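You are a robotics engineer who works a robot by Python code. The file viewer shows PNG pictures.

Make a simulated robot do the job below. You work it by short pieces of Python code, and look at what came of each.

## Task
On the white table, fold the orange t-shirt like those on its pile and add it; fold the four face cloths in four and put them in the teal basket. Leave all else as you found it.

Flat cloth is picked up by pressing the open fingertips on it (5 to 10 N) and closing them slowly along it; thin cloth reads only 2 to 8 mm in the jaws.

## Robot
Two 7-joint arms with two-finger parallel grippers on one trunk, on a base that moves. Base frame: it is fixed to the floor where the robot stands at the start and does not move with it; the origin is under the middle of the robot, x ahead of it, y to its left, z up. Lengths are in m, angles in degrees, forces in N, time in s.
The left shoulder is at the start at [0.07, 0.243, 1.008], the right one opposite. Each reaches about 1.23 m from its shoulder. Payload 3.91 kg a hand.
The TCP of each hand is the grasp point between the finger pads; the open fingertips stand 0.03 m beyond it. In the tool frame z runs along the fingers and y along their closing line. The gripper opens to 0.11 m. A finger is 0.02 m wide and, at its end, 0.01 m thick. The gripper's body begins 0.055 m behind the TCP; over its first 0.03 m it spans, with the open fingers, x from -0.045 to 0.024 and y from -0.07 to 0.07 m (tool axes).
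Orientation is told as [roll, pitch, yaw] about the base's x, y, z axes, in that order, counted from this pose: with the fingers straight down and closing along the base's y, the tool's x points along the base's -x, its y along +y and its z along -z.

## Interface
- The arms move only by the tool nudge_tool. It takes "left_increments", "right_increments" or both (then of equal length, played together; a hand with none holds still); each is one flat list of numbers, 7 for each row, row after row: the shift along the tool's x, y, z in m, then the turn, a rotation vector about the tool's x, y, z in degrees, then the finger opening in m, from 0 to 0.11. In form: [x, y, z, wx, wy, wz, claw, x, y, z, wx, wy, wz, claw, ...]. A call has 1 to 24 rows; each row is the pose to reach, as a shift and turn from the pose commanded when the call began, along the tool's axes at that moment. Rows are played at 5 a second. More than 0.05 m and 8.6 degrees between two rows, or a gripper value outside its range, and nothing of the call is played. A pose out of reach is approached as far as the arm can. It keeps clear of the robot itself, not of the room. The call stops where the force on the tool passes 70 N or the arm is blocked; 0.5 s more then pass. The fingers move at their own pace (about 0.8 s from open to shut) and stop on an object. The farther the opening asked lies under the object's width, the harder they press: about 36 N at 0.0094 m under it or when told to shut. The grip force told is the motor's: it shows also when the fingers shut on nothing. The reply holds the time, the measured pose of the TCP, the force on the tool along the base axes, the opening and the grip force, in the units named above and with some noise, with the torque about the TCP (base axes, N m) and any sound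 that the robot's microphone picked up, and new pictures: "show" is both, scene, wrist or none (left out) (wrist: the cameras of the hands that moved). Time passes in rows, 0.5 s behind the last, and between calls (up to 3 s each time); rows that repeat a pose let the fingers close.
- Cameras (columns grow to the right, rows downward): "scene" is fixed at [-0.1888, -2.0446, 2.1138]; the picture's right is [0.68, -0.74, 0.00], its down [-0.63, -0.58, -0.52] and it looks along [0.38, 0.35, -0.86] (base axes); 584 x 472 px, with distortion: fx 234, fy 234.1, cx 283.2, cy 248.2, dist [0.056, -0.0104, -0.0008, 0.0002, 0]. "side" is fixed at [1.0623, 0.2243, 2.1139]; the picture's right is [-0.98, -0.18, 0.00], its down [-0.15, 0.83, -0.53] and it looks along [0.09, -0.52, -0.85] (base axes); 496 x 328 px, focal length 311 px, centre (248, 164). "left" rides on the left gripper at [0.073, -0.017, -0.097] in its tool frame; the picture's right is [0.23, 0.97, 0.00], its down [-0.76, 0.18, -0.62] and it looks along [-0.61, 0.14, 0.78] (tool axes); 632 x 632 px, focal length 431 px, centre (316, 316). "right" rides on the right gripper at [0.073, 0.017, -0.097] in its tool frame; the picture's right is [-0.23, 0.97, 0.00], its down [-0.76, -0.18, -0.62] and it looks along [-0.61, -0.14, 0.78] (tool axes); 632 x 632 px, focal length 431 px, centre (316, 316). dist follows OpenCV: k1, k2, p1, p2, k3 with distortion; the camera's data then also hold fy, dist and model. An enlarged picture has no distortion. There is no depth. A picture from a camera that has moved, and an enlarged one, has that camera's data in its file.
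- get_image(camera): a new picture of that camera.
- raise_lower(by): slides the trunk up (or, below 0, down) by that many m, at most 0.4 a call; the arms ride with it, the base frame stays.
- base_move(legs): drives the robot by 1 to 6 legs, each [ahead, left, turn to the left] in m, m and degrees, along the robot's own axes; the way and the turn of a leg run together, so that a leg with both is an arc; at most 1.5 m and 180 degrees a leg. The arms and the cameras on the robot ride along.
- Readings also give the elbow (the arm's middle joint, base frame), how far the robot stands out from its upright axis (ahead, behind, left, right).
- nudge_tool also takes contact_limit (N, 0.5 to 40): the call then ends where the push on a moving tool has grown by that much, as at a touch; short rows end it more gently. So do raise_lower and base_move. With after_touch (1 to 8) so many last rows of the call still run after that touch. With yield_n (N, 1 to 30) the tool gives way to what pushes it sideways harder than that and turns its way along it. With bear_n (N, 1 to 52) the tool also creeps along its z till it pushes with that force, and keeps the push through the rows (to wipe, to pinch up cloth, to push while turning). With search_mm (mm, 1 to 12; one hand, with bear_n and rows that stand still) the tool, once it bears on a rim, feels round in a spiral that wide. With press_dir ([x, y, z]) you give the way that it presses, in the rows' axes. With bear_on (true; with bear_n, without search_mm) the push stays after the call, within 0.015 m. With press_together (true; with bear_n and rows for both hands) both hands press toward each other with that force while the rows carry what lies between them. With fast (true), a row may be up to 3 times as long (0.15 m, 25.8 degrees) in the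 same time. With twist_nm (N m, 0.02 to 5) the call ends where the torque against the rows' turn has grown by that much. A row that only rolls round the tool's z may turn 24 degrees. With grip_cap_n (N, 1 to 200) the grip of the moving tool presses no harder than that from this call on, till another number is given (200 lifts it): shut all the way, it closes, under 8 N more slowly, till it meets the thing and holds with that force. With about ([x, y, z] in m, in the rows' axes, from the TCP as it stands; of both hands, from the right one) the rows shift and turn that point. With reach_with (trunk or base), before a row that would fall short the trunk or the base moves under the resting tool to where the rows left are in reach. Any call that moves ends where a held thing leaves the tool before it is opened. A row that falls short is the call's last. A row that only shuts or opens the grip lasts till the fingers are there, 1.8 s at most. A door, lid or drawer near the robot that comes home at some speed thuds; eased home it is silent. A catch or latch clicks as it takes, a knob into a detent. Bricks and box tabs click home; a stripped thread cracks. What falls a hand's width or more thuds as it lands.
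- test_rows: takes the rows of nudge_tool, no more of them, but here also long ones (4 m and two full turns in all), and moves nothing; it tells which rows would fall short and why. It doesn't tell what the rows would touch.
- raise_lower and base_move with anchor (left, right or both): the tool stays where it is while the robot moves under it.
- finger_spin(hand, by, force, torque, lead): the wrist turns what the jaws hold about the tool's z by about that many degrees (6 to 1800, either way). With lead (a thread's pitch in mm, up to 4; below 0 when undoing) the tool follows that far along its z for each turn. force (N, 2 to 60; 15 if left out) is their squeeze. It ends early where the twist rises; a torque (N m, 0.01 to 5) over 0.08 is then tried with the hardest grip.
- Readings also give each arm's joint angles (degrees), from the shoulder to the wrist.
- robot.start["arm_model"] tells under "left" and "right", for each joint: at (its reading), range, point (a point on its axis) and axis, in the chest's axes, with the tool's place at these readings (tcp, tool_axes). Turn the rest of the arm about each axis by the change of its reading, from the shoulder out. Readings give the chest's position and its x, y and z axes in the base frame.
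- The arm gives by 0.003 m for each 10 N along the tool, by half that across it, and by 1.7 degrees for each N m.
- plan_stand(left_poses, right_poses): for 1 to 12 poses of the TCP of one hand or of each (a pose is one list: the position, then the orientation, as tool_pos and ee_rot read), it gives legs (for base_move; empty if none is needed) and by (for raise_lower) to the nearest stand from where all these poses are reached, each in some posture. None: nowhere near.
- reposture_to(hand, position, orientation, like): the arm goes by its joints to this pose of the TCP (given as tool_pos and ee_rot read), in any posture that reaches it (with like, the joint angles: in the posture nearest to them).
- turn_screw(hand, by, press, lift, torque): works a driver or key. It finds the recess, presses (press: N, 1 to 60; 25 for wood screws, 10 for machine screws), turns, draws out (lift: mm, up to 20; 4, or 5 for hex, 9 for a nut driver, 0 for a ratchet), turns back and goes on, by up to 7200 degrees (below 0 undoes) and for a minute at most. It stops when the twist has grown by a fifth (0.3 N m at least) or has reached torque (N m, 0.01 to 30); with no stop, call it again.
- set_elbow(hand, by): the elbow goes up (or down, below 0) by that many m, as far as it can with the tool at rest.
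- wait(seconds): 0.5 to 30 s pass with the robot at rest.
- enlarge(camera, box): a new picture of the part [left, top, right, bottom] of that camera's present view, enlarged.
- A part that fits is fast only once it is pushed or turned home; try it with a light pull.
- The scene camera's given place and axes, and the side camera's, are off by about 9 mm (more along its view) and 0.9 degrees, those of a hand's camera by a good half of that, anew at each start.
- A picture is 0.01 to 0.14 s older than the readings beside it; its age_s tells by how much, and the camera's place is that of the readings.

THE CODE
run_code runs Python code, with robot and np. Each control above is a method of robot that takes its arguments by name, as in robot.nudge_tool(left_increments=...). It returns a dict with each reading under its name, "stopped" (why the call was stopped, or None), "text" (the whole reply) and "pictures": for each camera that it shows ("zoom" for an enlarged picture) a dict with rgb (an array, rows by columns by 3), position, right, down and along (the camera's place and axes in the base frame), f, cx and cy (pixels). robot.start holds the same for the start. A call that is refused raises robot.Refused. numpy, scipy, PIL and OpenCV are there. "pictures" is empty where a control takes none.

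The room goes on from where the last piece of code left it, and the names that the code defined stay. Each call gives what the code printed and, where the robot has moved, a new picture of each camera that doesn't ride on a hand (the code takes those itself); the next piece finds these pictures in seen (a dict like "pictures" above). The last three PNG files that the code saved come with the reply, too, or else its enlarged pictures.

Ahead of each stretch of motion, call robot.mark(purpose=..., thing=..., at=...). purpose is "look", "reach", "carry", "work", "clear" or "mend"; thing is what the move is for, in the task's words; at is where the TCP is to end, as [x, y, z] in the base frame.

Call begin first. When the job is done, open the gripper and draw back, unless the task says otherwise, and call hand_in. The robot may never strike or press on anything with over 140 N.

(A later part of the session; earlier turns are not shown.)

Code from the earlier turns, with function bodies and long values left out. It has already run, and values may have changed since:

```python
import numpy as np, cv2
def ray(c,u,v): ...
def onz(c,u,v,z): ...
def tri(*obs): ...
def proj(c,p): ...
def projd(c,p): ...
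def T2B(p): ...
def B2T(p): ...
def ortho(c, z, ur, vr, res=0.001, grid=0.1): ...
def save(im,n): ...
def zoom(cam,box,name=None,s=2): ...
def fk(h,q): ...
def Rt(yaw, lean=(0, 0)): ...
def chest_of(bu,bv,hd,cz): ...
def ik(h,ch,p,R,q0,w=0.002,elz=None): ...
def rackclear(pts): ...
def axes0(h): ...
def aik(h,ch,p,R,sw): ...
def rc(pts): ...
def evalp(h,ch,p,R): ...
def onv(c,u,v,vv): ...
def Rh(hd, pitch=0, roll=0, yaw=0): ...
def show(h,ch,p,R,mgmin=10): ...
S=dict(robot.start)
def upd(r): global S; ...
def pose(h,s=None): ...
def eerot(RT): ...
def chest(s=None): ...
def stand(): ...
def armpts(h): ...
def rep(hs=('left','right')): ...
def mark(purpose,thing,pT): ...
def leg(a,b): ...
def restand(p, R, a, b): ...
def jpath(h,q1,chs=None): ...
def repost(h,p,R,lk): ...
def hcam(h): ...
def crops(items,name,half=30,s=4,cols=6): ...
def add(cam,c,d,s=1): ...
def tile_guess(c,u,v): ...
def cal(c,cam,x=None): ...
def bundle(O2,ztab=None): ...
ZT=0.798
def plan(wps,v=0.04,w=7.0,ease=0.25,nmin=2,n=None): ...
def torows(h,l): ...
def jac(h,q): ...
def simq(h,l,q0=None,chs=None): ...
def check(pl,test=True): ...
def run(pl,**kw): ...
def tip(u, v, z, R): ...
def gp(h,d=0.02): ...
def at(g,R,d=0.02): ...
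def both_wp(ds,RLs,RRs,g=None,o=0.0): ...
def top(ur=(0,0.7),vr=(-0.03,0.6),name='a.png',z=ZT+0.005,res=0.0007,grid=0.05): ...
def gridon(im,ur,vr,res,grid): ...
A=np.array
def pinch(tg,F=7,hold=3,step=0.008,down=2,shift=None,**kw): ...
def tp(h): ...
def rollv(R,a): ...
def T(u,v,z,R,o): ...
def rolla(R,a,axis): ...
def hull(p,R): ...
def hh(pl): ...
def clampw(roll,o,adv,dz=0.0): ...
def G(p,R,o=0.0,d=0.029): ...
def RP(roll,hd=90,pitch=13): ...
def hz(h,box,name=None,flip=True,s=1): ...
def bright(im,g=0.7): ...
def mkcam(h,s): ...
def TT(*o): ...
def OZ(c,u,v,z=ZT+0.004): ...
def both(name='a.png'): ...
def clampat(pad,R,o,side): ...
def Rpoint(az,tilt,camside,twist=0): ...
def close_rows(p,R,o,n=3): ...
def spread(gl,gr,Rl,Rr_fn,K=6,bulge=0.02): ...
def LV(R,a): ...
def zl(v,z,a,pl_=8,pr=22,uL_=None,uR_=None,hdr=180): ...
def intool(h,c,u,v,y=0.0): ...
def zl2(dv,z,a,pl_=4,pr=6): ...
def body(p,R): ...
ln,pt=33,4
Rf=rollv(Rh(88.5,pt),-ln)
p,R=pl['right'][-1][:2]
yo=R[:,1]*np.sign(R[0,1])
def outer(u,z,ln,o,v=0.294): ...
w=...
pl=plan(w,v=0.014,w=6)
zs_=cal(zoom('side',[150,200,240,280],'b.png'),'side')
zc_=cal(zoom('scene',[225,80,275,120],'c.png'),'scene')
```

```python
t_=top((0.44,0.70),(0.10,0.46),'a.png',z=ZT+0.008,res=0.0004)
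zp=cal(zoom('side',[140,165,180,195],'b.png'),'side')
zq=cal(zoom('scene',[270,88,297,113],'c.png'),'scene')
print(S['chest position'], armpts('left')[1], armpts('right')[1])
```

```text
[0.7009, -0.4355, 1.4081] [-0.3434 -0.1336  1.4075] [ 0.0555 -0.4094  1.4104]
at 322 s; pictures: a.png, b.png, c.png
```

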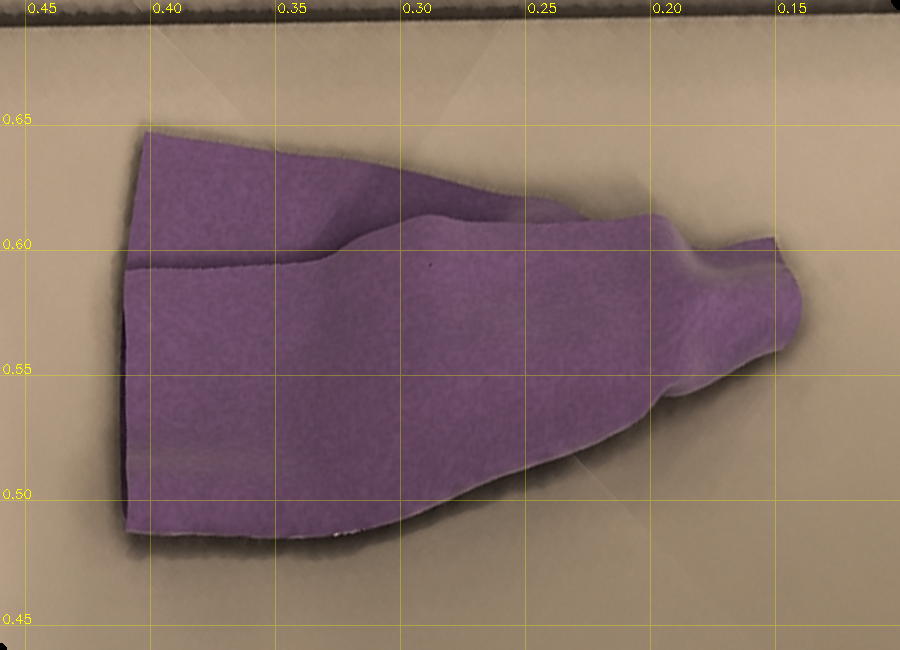

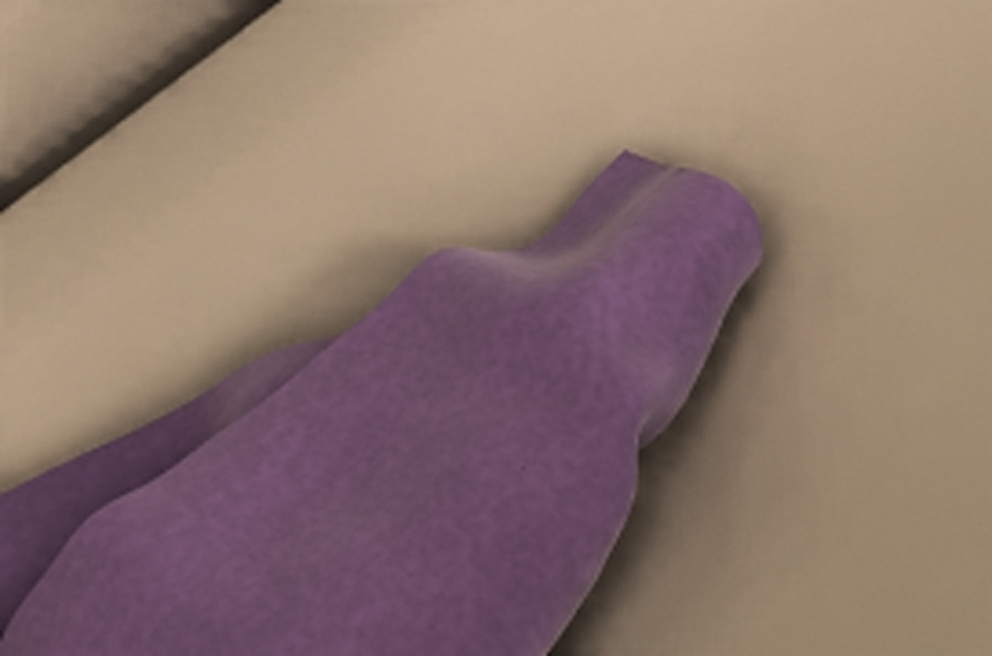

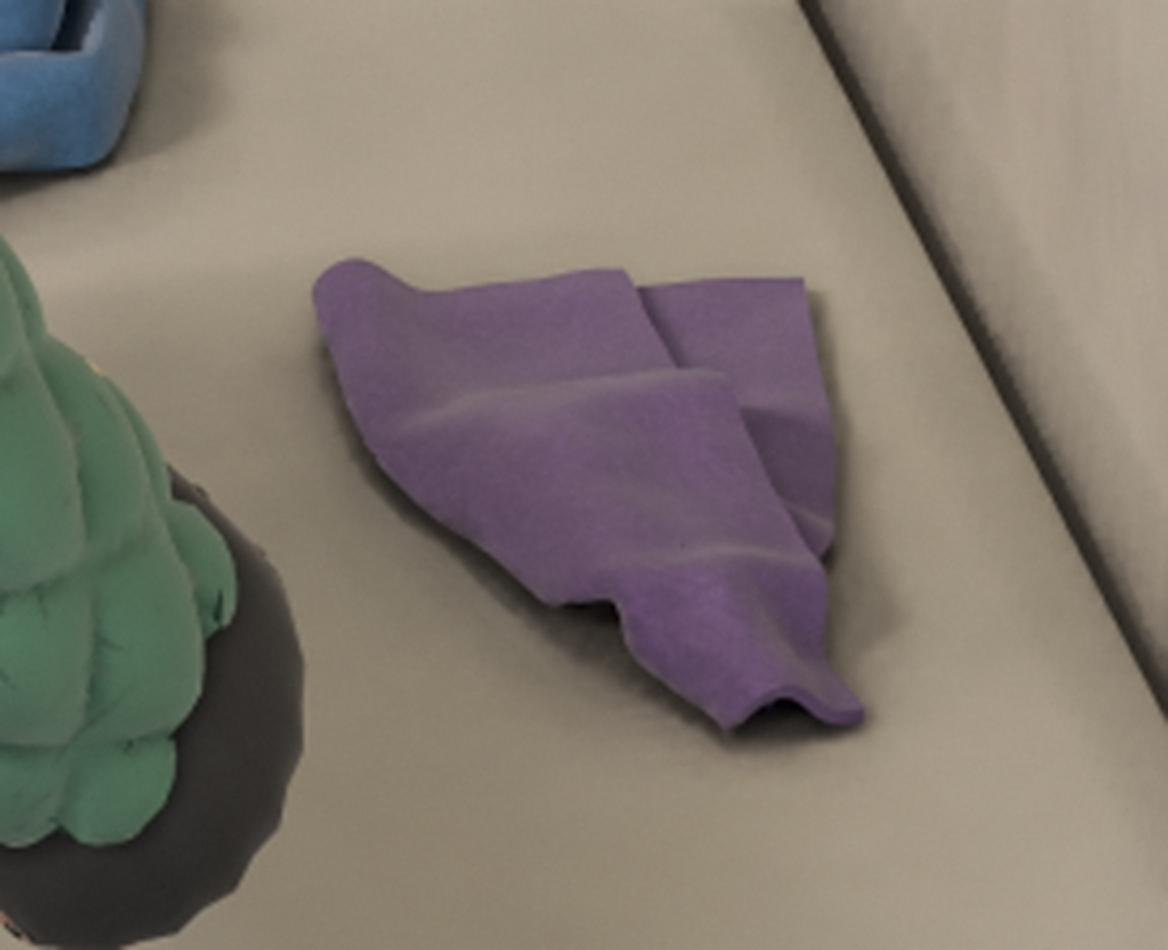

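```python
print('F',TT((zp,626/2,150/2),(zq,862/2,712/2)),'arch',TT((zp,745/2,195/2),(zq,780/2,687/2)),'foot',TT((zp,762/2,258/2),(zq,728/2,730/2)))
w={'right':[G((0.16,0.27,0.89),Rh(88.5,3),0.075),G((0.40,0.19,0.90),Rh(88,3),0.06),G((0.56,0.165,0.875),Rh(88,3),0.055),G((0.58,0.162,0.86),Rh(88,3),0.055)],
   'left':[G((-0.115,0.285,0.89),Rh(5,28),0.08),G((-0.0,0.29,0.89),Rh(40,14),0.08),G((0.13,0.292,0.875),Rh(78,4),0.08),G((0.163,0.292,0.86),Rh(89,0),0.08)]}
pl=plan(w,v=0.04,w=7.5); check(pl); print(hh(pl).min())
for pt in (0,8,15):
    w2={'left':w['left']+[G((0.163,0.292,0.815),Rh(89,0),0.08),G((0.15,0.36,0.92),Rh(89,0),0.0),G((0.12,0.62,0.93),Rh(89,pt),0.0),G((0.122,0.645,0.82),Rh(89,pt),0.0)]}
    check(plan(w2))
```

```text
F (array([0.6048, 0.1501, 0.8041]), [0.0015, 0.0015]) arch (array([0.5726, 0.1414, 0.8176]), [0.0025, 0.0025]) foot (array([0.5604, 0.1464, 0.8054]), [0.0009, 0.0009])
right 20 rows; qend [ 41.  40. -48.  82.  55. -87.  -4.] margin [105.  33.  83.  44. 109.  14. 139.] err 0.000 el end [ 0.5  -0.34  1.1 ] el zmin 1.01 umax 0.50 
left 20 rows; qend [  36.   25.  -54.   98.   44. -100.   86.] margin [ 93.  48.  83.  17. 112.  15.  86.] err 0.000 el end [-0.33  0.24  1.02] el zmin 1.02 umax -0.33 clr 0.20
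every row is in reach
0.119
left 38 rows; qend [ 53.  22. -50.  48.  49. -84.  50.] margin [ 93.  45.  83.  17. 112.  12.  86.] err 0.000 el end [-0.24  0.31  1.12] el zmin 1.01 umax -0.24 clr 0.09
left hand would fall short: row 8, 9, 10, 11, 12, 13, 14, 15, 16, 17, 18, 19, 20, 21, 22, 23, 24 (row 8: the arm would meet the other arm; short by 0.018 m and 5.0 degrees; another posture of the arm reaches the last pose; with reach_with the robot looks for a place from which the rows are in reach)
left 39 rows; qend [ 51.  24. -51.  55.  43. -80.  55.] margin [ 93.  47.  83.  17. 112.  12.  86.] err 0.000 el end [-0.27  0.31  1.11] el zmin 1.01 umax -0.27 clr 0.09
left hand would fall short: row 8, 9, 10, 11, 12, 13, 14, 15, 16, 17, 18, 19, 20, 21, 22, 23, 24 (row 8: the arm would meet the other arm; short by 0.031 m and 9.0 degrees; another posture of the arm reaches the last pose; with reach_with the robot looks for a place from which the rows are in reach)
left 39 rows; qend [ 49.  26. -53.  60.  38. -77.  60.] margin [ 93.  48.  83.  17. 112.  12.  86.] err 0.000 el end [-0.29  0.31  1.1 ] el zmin 1.01 umax -0.29 clr 0.09
left hand would fall short: row 8, 9, 10, 11, 12, 13, 14, 15, 16, 17, 18, 19, 20, 21, 22, 23, 24 (row 8: the arm would meet the other arm; short by 0.03 m and 9.0 degrees; another posture of the arm reaches the last pose; with reach_with the robot looks for a place from which the rows are in reach)
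at 322 s; pictures: scene, side
```

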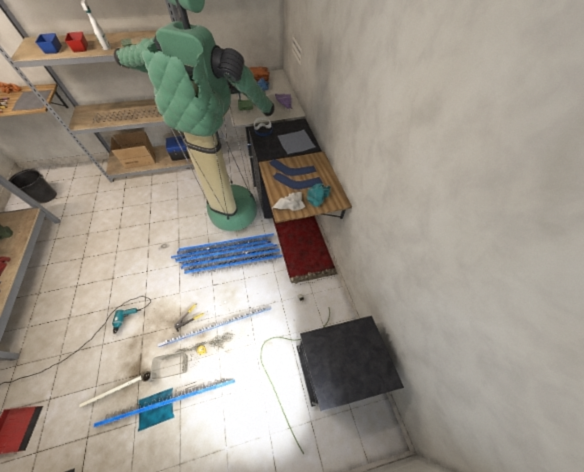

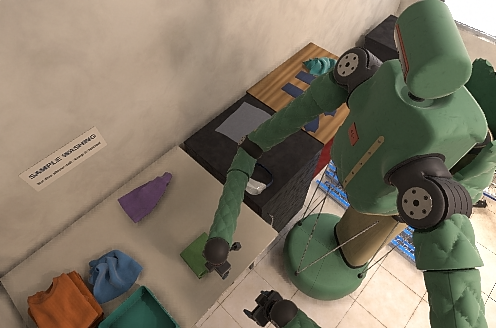

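```python
mark('reach','green face cloth',pl['left'][-1][0])
run(pl); rep()
a,b=both('a.png')
```

```text
left p [0.1623 0.2929 0.8895] z [-0.01  0.   -1.  ] y [-1.    0.02  0.01] open 0.0787 grip 0.1 F [-0.1  0.3 -0.2] q [  37.   27.  -54.  100.   45. -100.   87.] el [-0.34  0.25  1.02] clr 0.22
right p [0.5804 0.1618 0.8858] z [-0.01  0.05 -1.  ] y [-1.    0.03  0.01] open 0.0567 grip 0.1 F [-0.2  0.6 -0.2] q [ 41.  40. -48.  84.  55. -87.  -3.] el [ 0.5  -0.35  1.1 ] 
t 327.0 stopped None stand [-0.179 -0.338 55.4  ] chest z 1.408 []
at 327 s; pictures: scene, side, a.png
```

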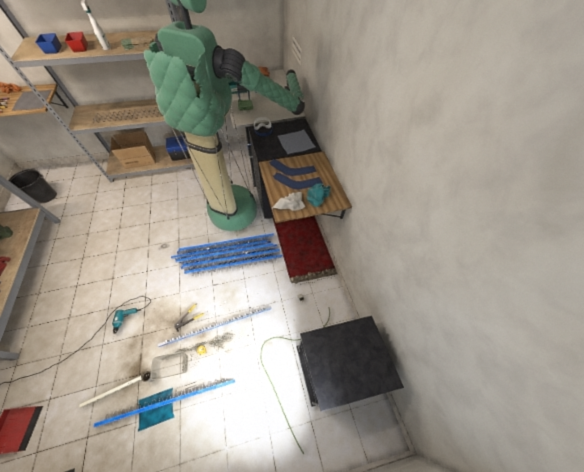

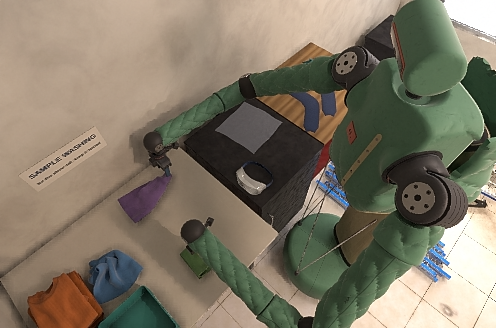

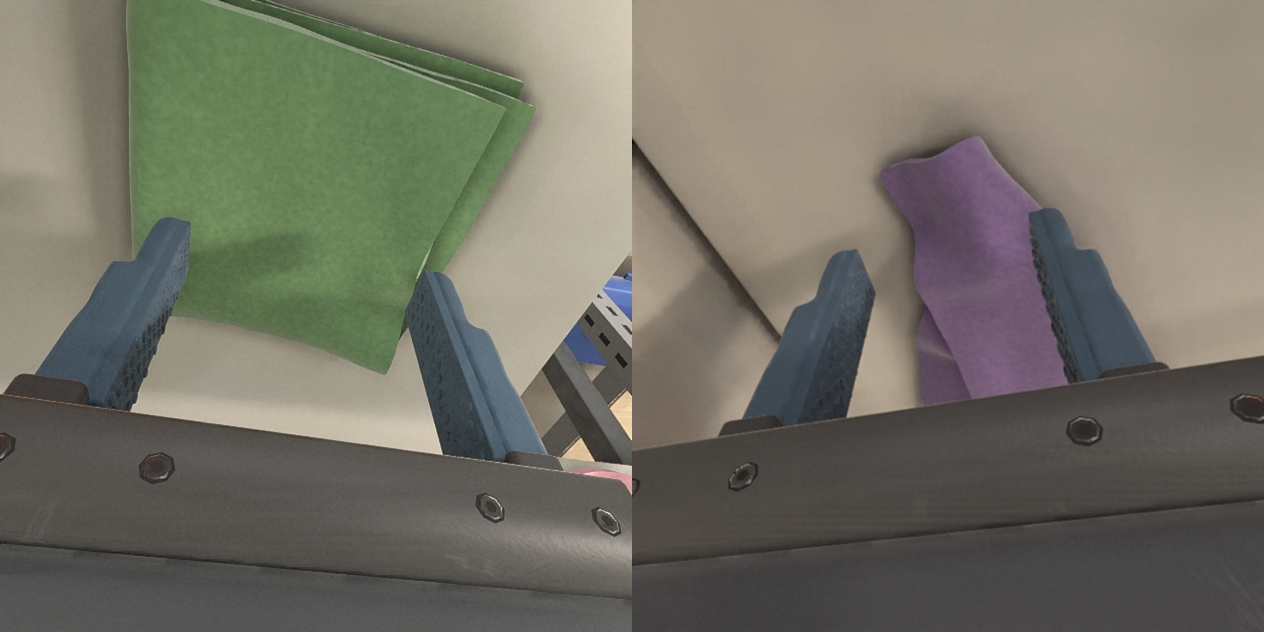

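```python
print(OZ(a,503,105,ZT+0.016),OZ(a,387,374,ZT+0.03),OZ(a,130,100,ZT+0.018))
R=Rh(89); pp=tip(0.164,0.294,ZT+0.019,R)
mark('reach','green face cloth',pp)
r=pinch({'left':(pp,R)},F=8,down=3); rep(['left'])
a,b=both('a.png'); zc_=cal(zoom('scene',[225,80,275,120],'c.png'),'scene')
```

```text
[0.0997 0.2364 0.814 ] [0.103  0.3688 0.828 ] [0.2336 0.2635 0.816 ]
left p [0.1649 0.2942 0.843 ] z [-0.   -0.01 -1.  ] y [-1.    0.02  0.  ] open 0.017 grip 35.5 F [0.3 0.3 8.2] q [ 35.  26. -55.  96.  43. -96.  85.] el [-0.33  0.23  1.01] clr 0.23
t 332.2 stopped None stand [-0.179 -0.338 55.4  ] chest z 1.4081 []
at 332 s; pictures: scene, side, a.png, c.png
```

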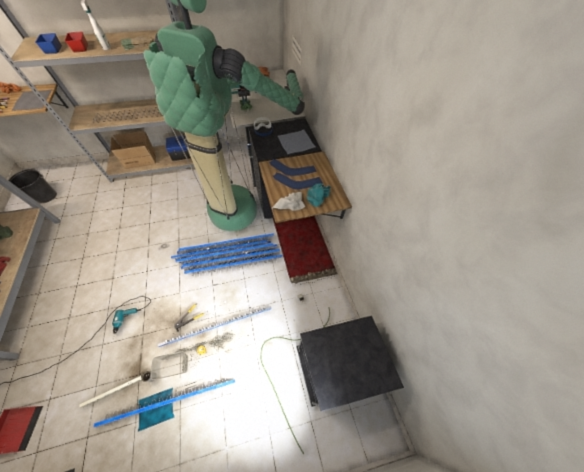

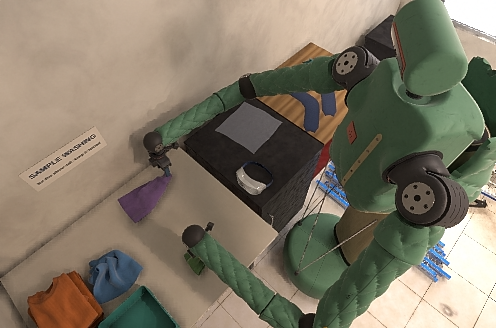

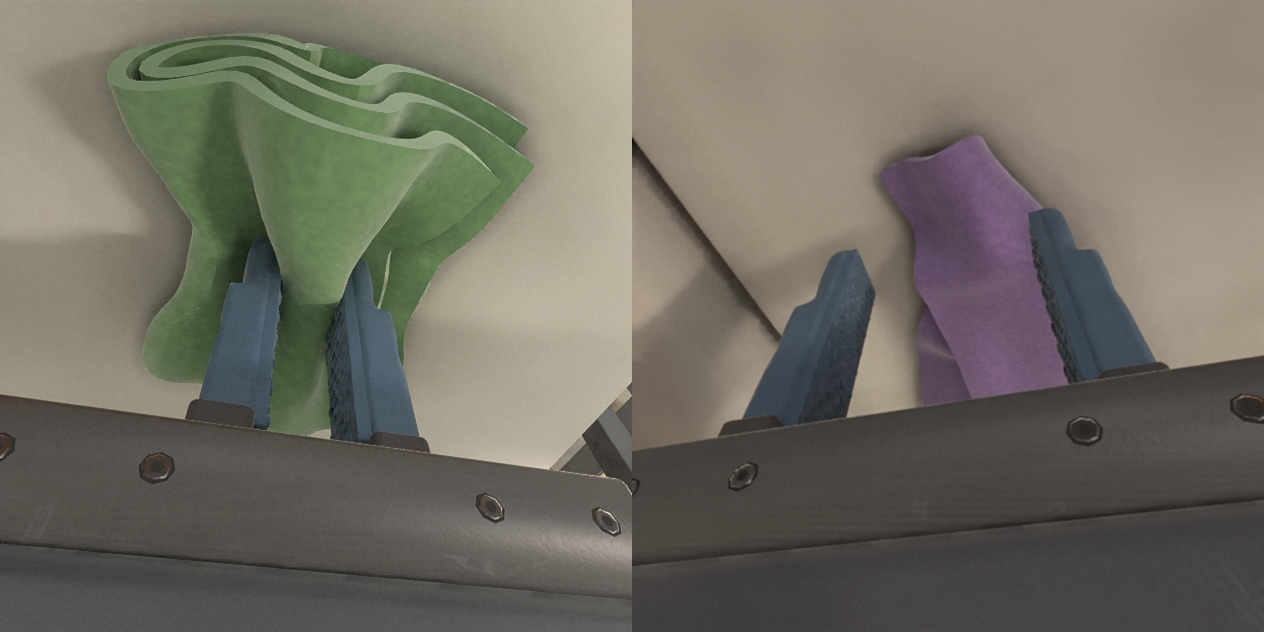

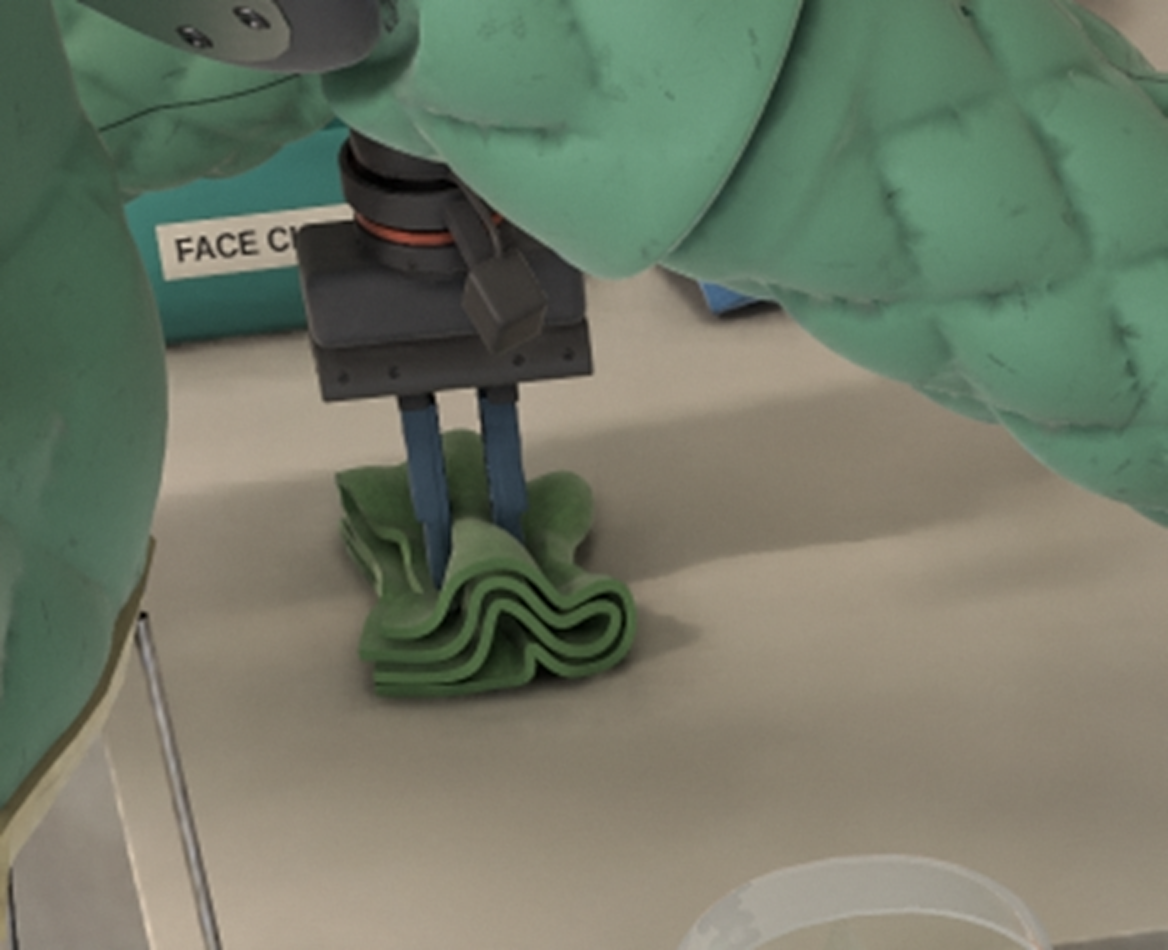

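```python
R=Rh(89)
w={'left':[G((0.166,0.30,ZT+0.05),R),G((0.175,0.33,ZT+0.10),R)]}
pl=plan(w,v=0.02); check(pl,False)
mark('carry','green face cloth',(0.12,0.64,0.85))
run(pl); rep(['left'])
a,b=both('a.png'); zc_=cal(zoom('scene',[225,70,275,110],'c.png'),'scene'); zs_=cal(zoom('side',[90,215,240,328],'b.png'),'side')
```

```text
left 6 rows; qend [  40.   26.  -52.   96.   47. -102.   84.] margin [101.  49.  92.  47. 117.  13.  87.] err 0.000 el end [-0.32  0.26  1.04] el zmin 1.01 umax -0.32 clr 0.20
left p [0.174  0.3289 0.9237] z [ 0.    0.01 -1.  ] y [-1.    0.01 -0.  ] open 0.017 grip 35.8 F [ 0.   0.5 -0.8] q [  39.   26.  -52.   98.   46. -102.   85.] el [-0.32  0.26  1.04] clr 0.20
t 333.8 stopped None stand [-0.179 -0.338 55.5  ] chest z 1.408 []
at 334 s; pictures: scene, side, a.png, c.png, b.png
```

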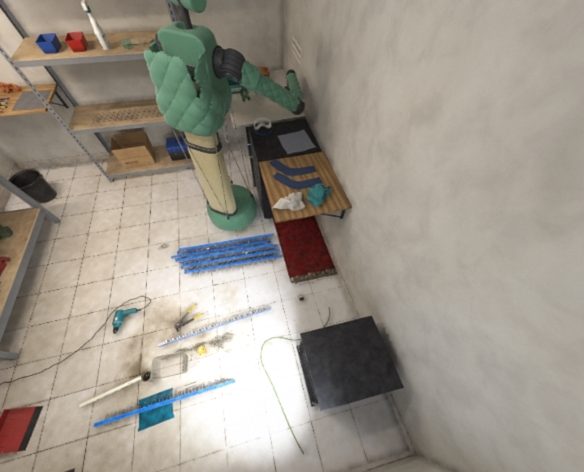

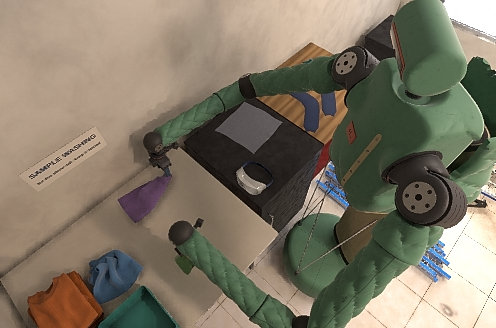

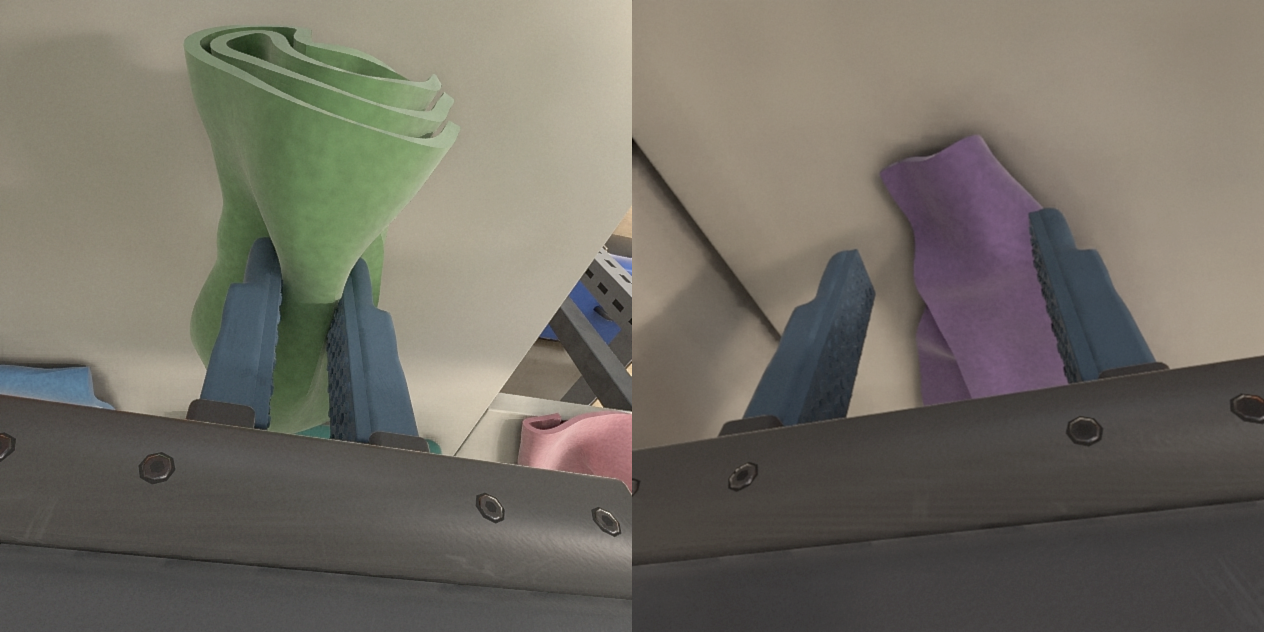

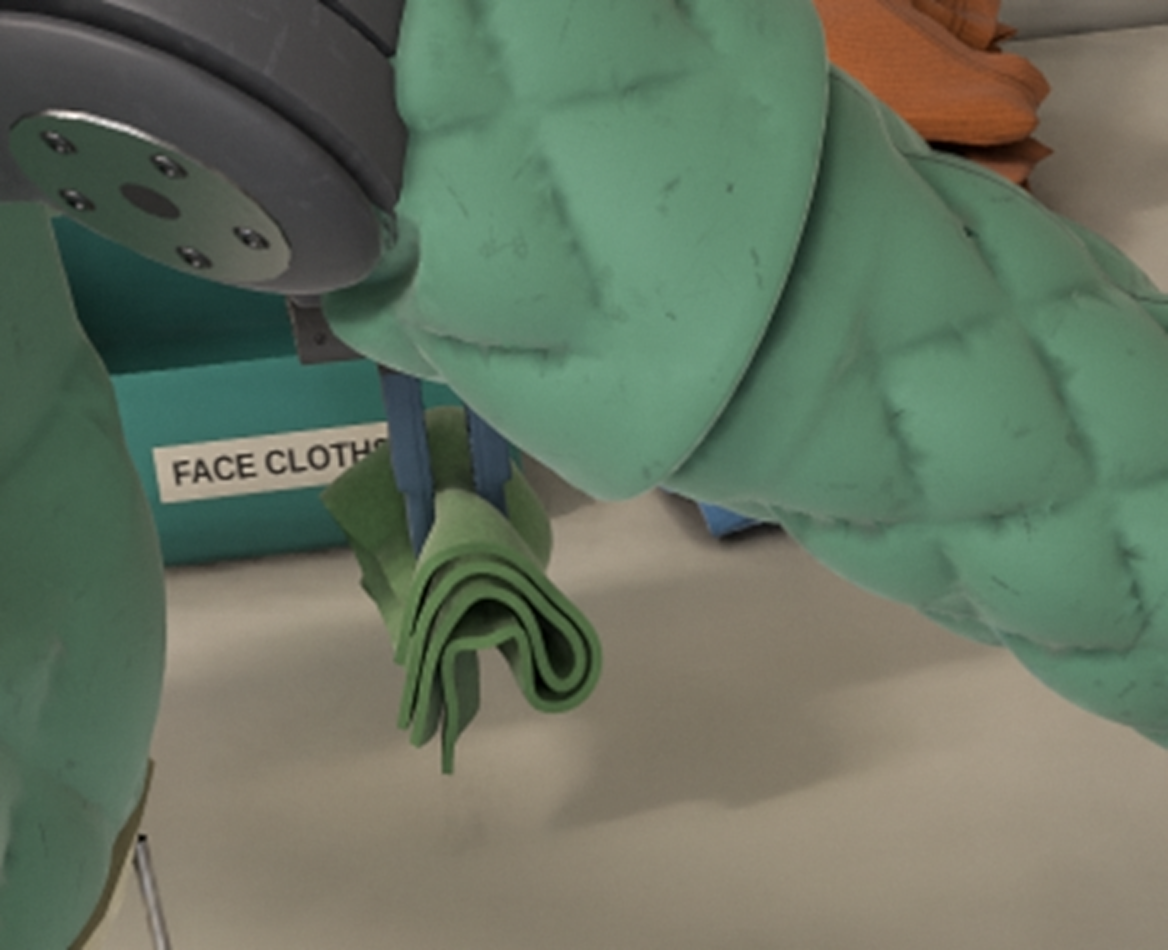

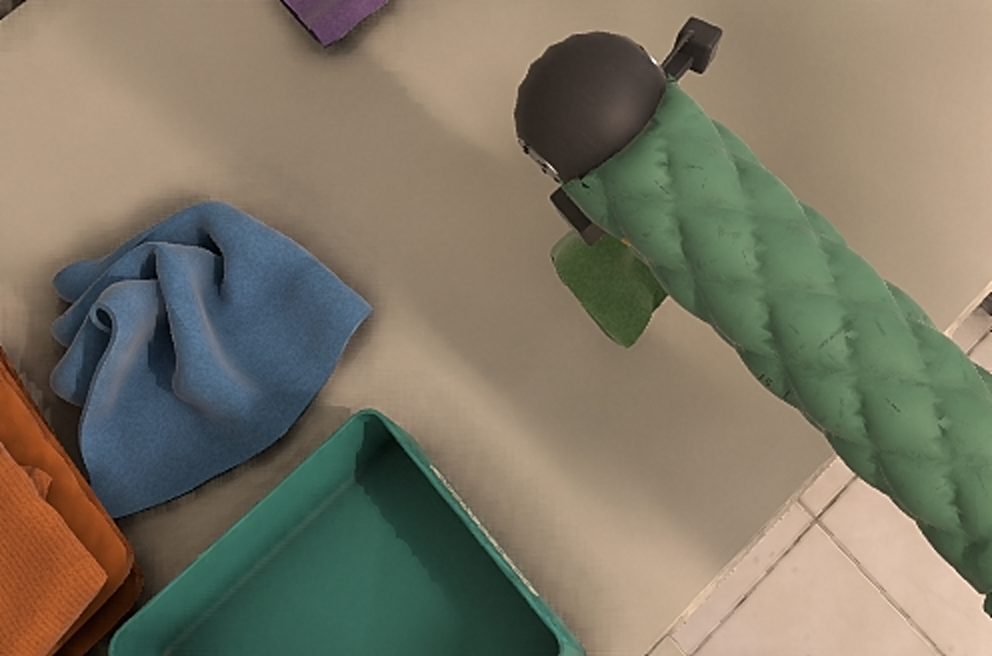

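```python
def onv(c,x,y,v):
    o,d=ray(c,x,y); o2=B2T(o); d2=B2T(o+d)-o2; return (o2+d2*(v-o2[1])/d2[1]).round(4)
print('hang',onv(zc_,447/2,772/2,0.275),onv(zc_,415/2,745/2,0.27),onv(zc_,402/2,727/2,0.265),'loop',onv(zc_,560/2,712/2,0.265),onv(zc_,602/2,660/2,0.265),tp('left'))
for x,y in [(368,408),(108,640),(585,655)]: print(OZ(zs_,x/2,y/2,0.88))
print('floor',OZ(zs_,358/2,480/2,ZT+0.004),OZ(zs_,172/2,640/2,ZT+0.004))
print('blue corners',OZ(zs_,372/2,312/2,ZT+0.01),OZ(zs_,115/2,518/2,ZT+0.01))
t_=top((-0.02,0.5),(0.45,0.78),'a.png',z=0.88,res=0.0006)
```

```text
hang [0.1513 0.275  0.8348] [0.1393 0.27   0.8496] [0.1347 0.265  0.8598] loop [0.1999 0.265  0.8583] [0.2194 0.265  0.8765] [0.1741 0.3291 0.8947]
[0.2187 0.5354 0.88  ]
[0.2207 0.726  0.88  ]
[0.0056 0.5269 0.88  ]
floor [0.214 0.574 0.802] [0.22   0.7154 0.802 ]
blue corners [0.297  0.5015 0.808 ] [0.3086 0.701  0.808 ]
at 334 s; pictures: a.png
```

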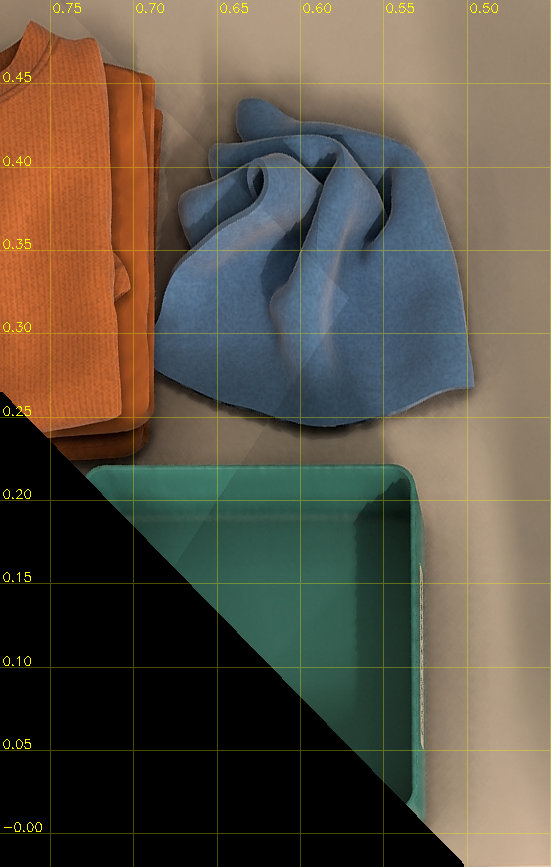

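```python
R=Rh(90)
w={'left':[G((0.18,0.42,0.955),R),G((0.16,0.56,0.962),R),G((0.095,0.632,0.94),R),G((0.078,0.637,0.875),R),G((0.10,0.637,0.853),R),G((0.130,0.637,0.840),R),G((0.127,0.637,0.823),R)]}
pl=plan(w,v=0.028); check(pl); Q,E,C,er=simq('left',pl['left']); print(C.round(2)); print(E[::3].round(2))
```

```text
left 23 rows; qend [ 52.  23. -49.  51.  49. -84.  52.] margin [106.  46.  95.  48. 112.  11.  88.] err 0.000 el end [-0.25  0.31  1.11] el zmin 1.04 umax -0.25 clr 0.08
every row is in reach
[0.2  0.19 0.19 0.18 0.17 0.16 0.15 0.15 0.14 0.13 0.12 0.11 0.1  0.09 0.08 0.08 0.08 0.08 0.09 0.11 0.12 0.12 0.12]
[[-0.31  0.26  1.04]
 [-0.3   0.28  1.06]
 [-0.29  0.3   1.09]
 [-0.28  0.32  1.11]
 [-0.29  0.33  1.14]
 [-0.31  0.33  1.13]
 [-0.29  0.32  1.12]
 [-0.25  0.31  1.12]]
at 334 s; pictures: scene, side
```

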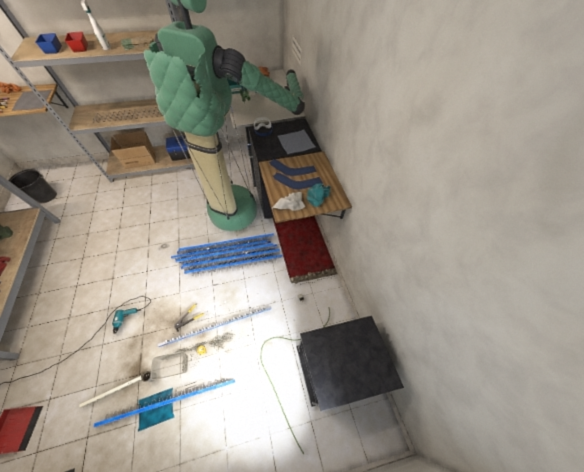

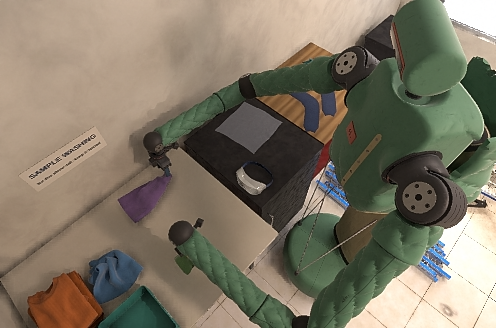

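```python
R=Rh(90)
w={'left':[G((0.18,0.42,0.955),rollv(R,3)),G((0.16,0.56,0.962),rollv(R,8)),G((0.11,0.632,0.94),rollv(R,12)),G((0.092,0.637,0.875),rollv(R,12)),G((0.108,0.637,0.853),rollv(R,5)),G((0.130,0.637,0.841),rollv(R,-2)),G((0.127,0.637,0.825),R)]}
pl=plan(w,v=0.028,w=5); check(pl,False); Q,E,C,er=simq('left',pl['left']); print(C.round(2))
if C.min()>0.1:
    run(pl); rep(['left'])
    a,b=both('a.png'); zs_=cal(zoom('side',[95,255,205,328],'b.png'),'side')
```

```text
left 23 rows; qend [ 52.  23. -50.  51.  50. -84.  52.] margin [106.  46.  93.  48. 113.   9.  88.] err 0.000 el end [-0.25  0.31  1.12] el zmin 1.04 umax -0.25 clr 0.11
[0.2  0.19 0.19 0.18 0.17 0.16 0.16 0.15 0.14 0.13 0.13 0.12 0.12 0.11 0.11 0.11 0.11 0.11 0.11 0.11 0.11 0.12 0.12]
left p [0.1282 0.6371 0.8554] z [ 0.01 -0.   -1.  ] y [-1.    0.   -0.01] open 0.0164 grip 34.5 F [1.2 1.2 4. ] q [ 52.  24. -49.  54.  50. -85.  53.] el [-0.26  0.31  1.11] clr 0.11
t 338.9 stopped None stand [-0.179 -0.338 55.4  ] chest z 1.408 []
at 339 s; pictures: scene, side, a.png, b.png
```

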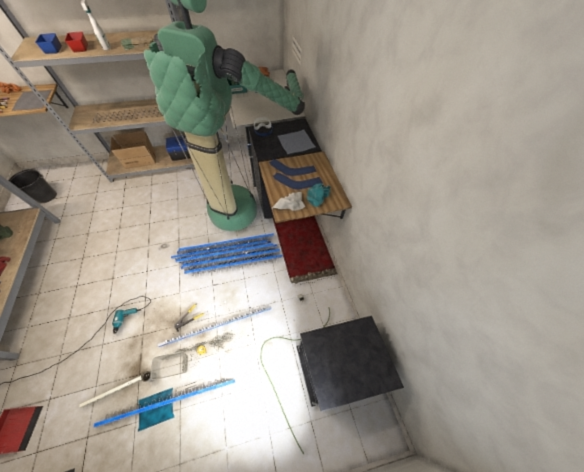

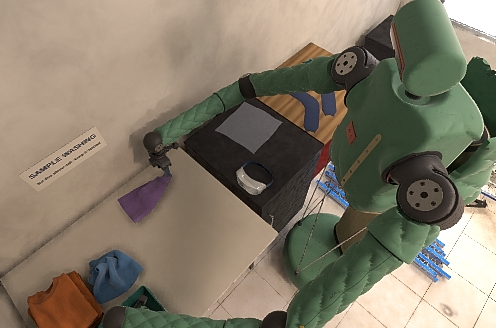

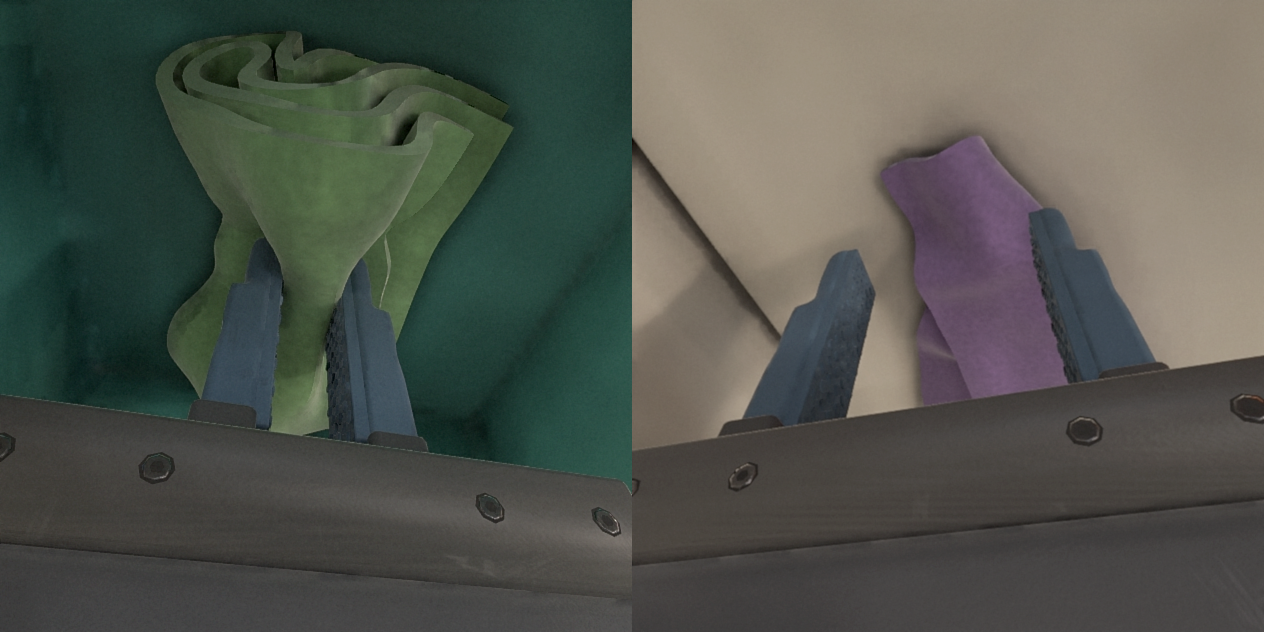

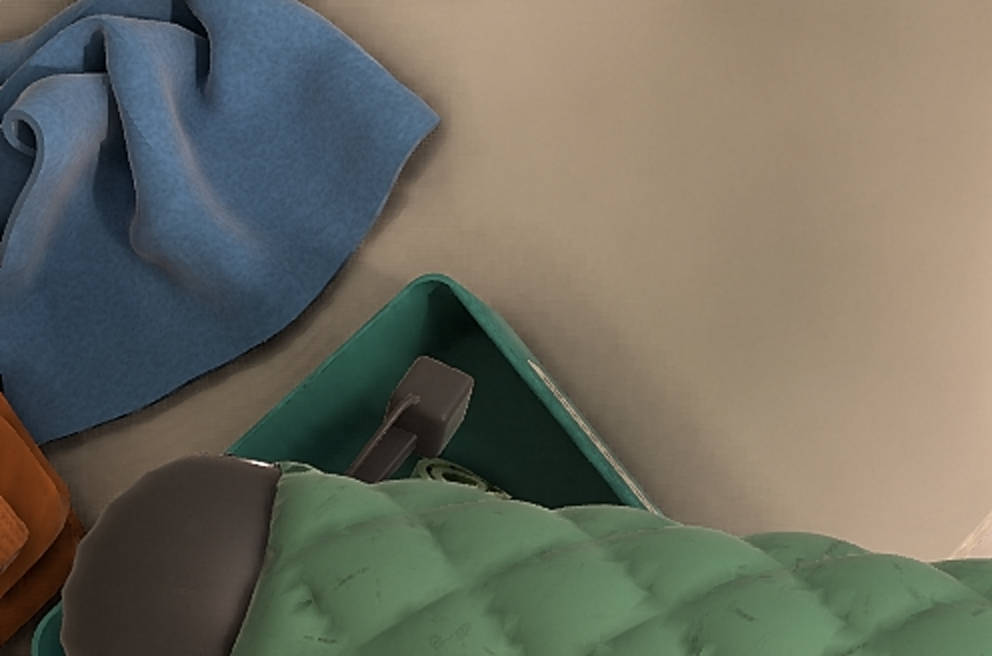

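```python
p,R=pl['left'][-1][:2]
rows=[(p+A([0,0,-0.004*min(1,i/5)]),R,o) for i,o in enumerate(np.linspace(0.024,0.084,7))]
rows+=[(p+A([0,0,0.004]),R,0.086),(p+A([0,0,0.022]),R,0.086),(p+A([0,-0.004,0.05]),R,0.086)]
mark('clear','green face cloth',rows[-1][0])
run({'left':rows}); rep(['left'])
a,b=both('a.png')
```

```text
left p [0.1265 0.6329 0.9019] z [-0.  0. -1.] y [-1.  0.  0.] open 0.0862 grip 0.2 F [-0.2  0.5 -0.3] q [ 53.  26. -50.  59.  51. -89.  56.] el [-0.28  0.33  1.13] clr 0.10
t 341.6 stopped None stand [-0.179 -0.338 55.4  ] chest z 1.408 []
at 342 s; pictures: scene, side, a.png
```

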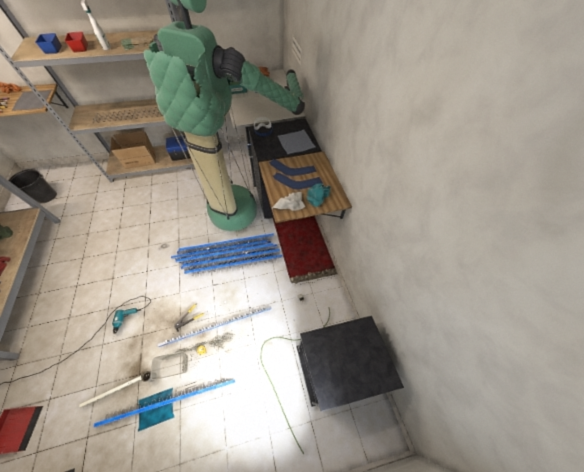

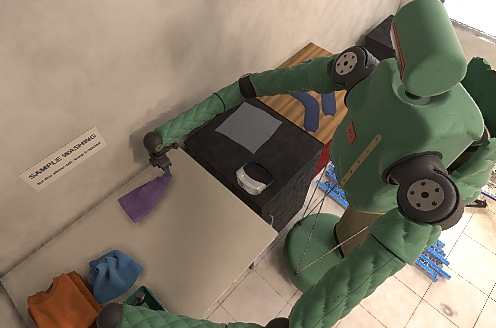

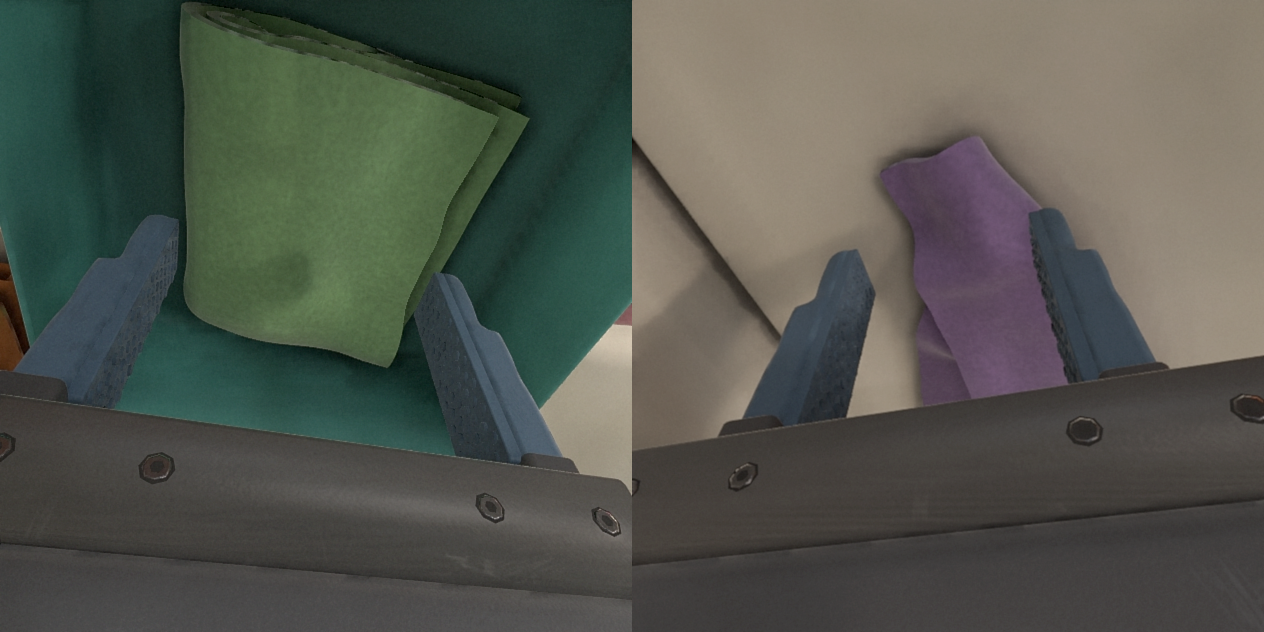

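```python
print([OZ(a,x,y,z) for x,y,z in [(497,116,0.818),(388,366,0.83),(183,8,0.818),(186,300,0.82),(520,97,0.806)]])
zg=hz('left',[160,0,400,120],'b.png',s=1.5)
print(OZ(b,881-632,173,0.804),OZ(b,978-632,137,0.805),OZ(b,1032-632,205,0.806))
R=Rh(93); pp=tip(0.5815,0.160,ZT+0.004,R)
mark('reach','purple face cloth',pp)
r=pinch({'right':(pp,R)},F=6,down=3); rep(['right'])
a,b=both('a.png'); zq=cal(zoom('scene',[265,85,300,115],'c.png'),'scene')
```

```text
[array([0.0613, 0.5806, 0.818 ]), array([0.0631, 0.7112, 0.83  ]), array([0.1832, 0.5734, 0.818 ]), array([0.1762, 0.6976, 0.82  ]), array([0.0502, 0.5735, 0.806 ])]
[0.605  0.1496 0.804 ] [0.562  0.1454 0.805 ] [0.545  0.1801 0.806 ]
right p [0.581  0.1609 0.8351] z [ 0.    0.01 -1.  ] y [-1.   -0.05 -0.01] open 0.0071 grip 30.9 F [-0.3  1.2  6.7] q [ 41.  38. -50.  79.  53. -86.  -9.] el [ 0.49 -0.34  1.09] 
t 345.0 stopped None stand [-0.179 -0.338 55.5  ] chest z 1.4081 []
at 345 s; pictures: scene, side, b.png, a.png, c.png
```

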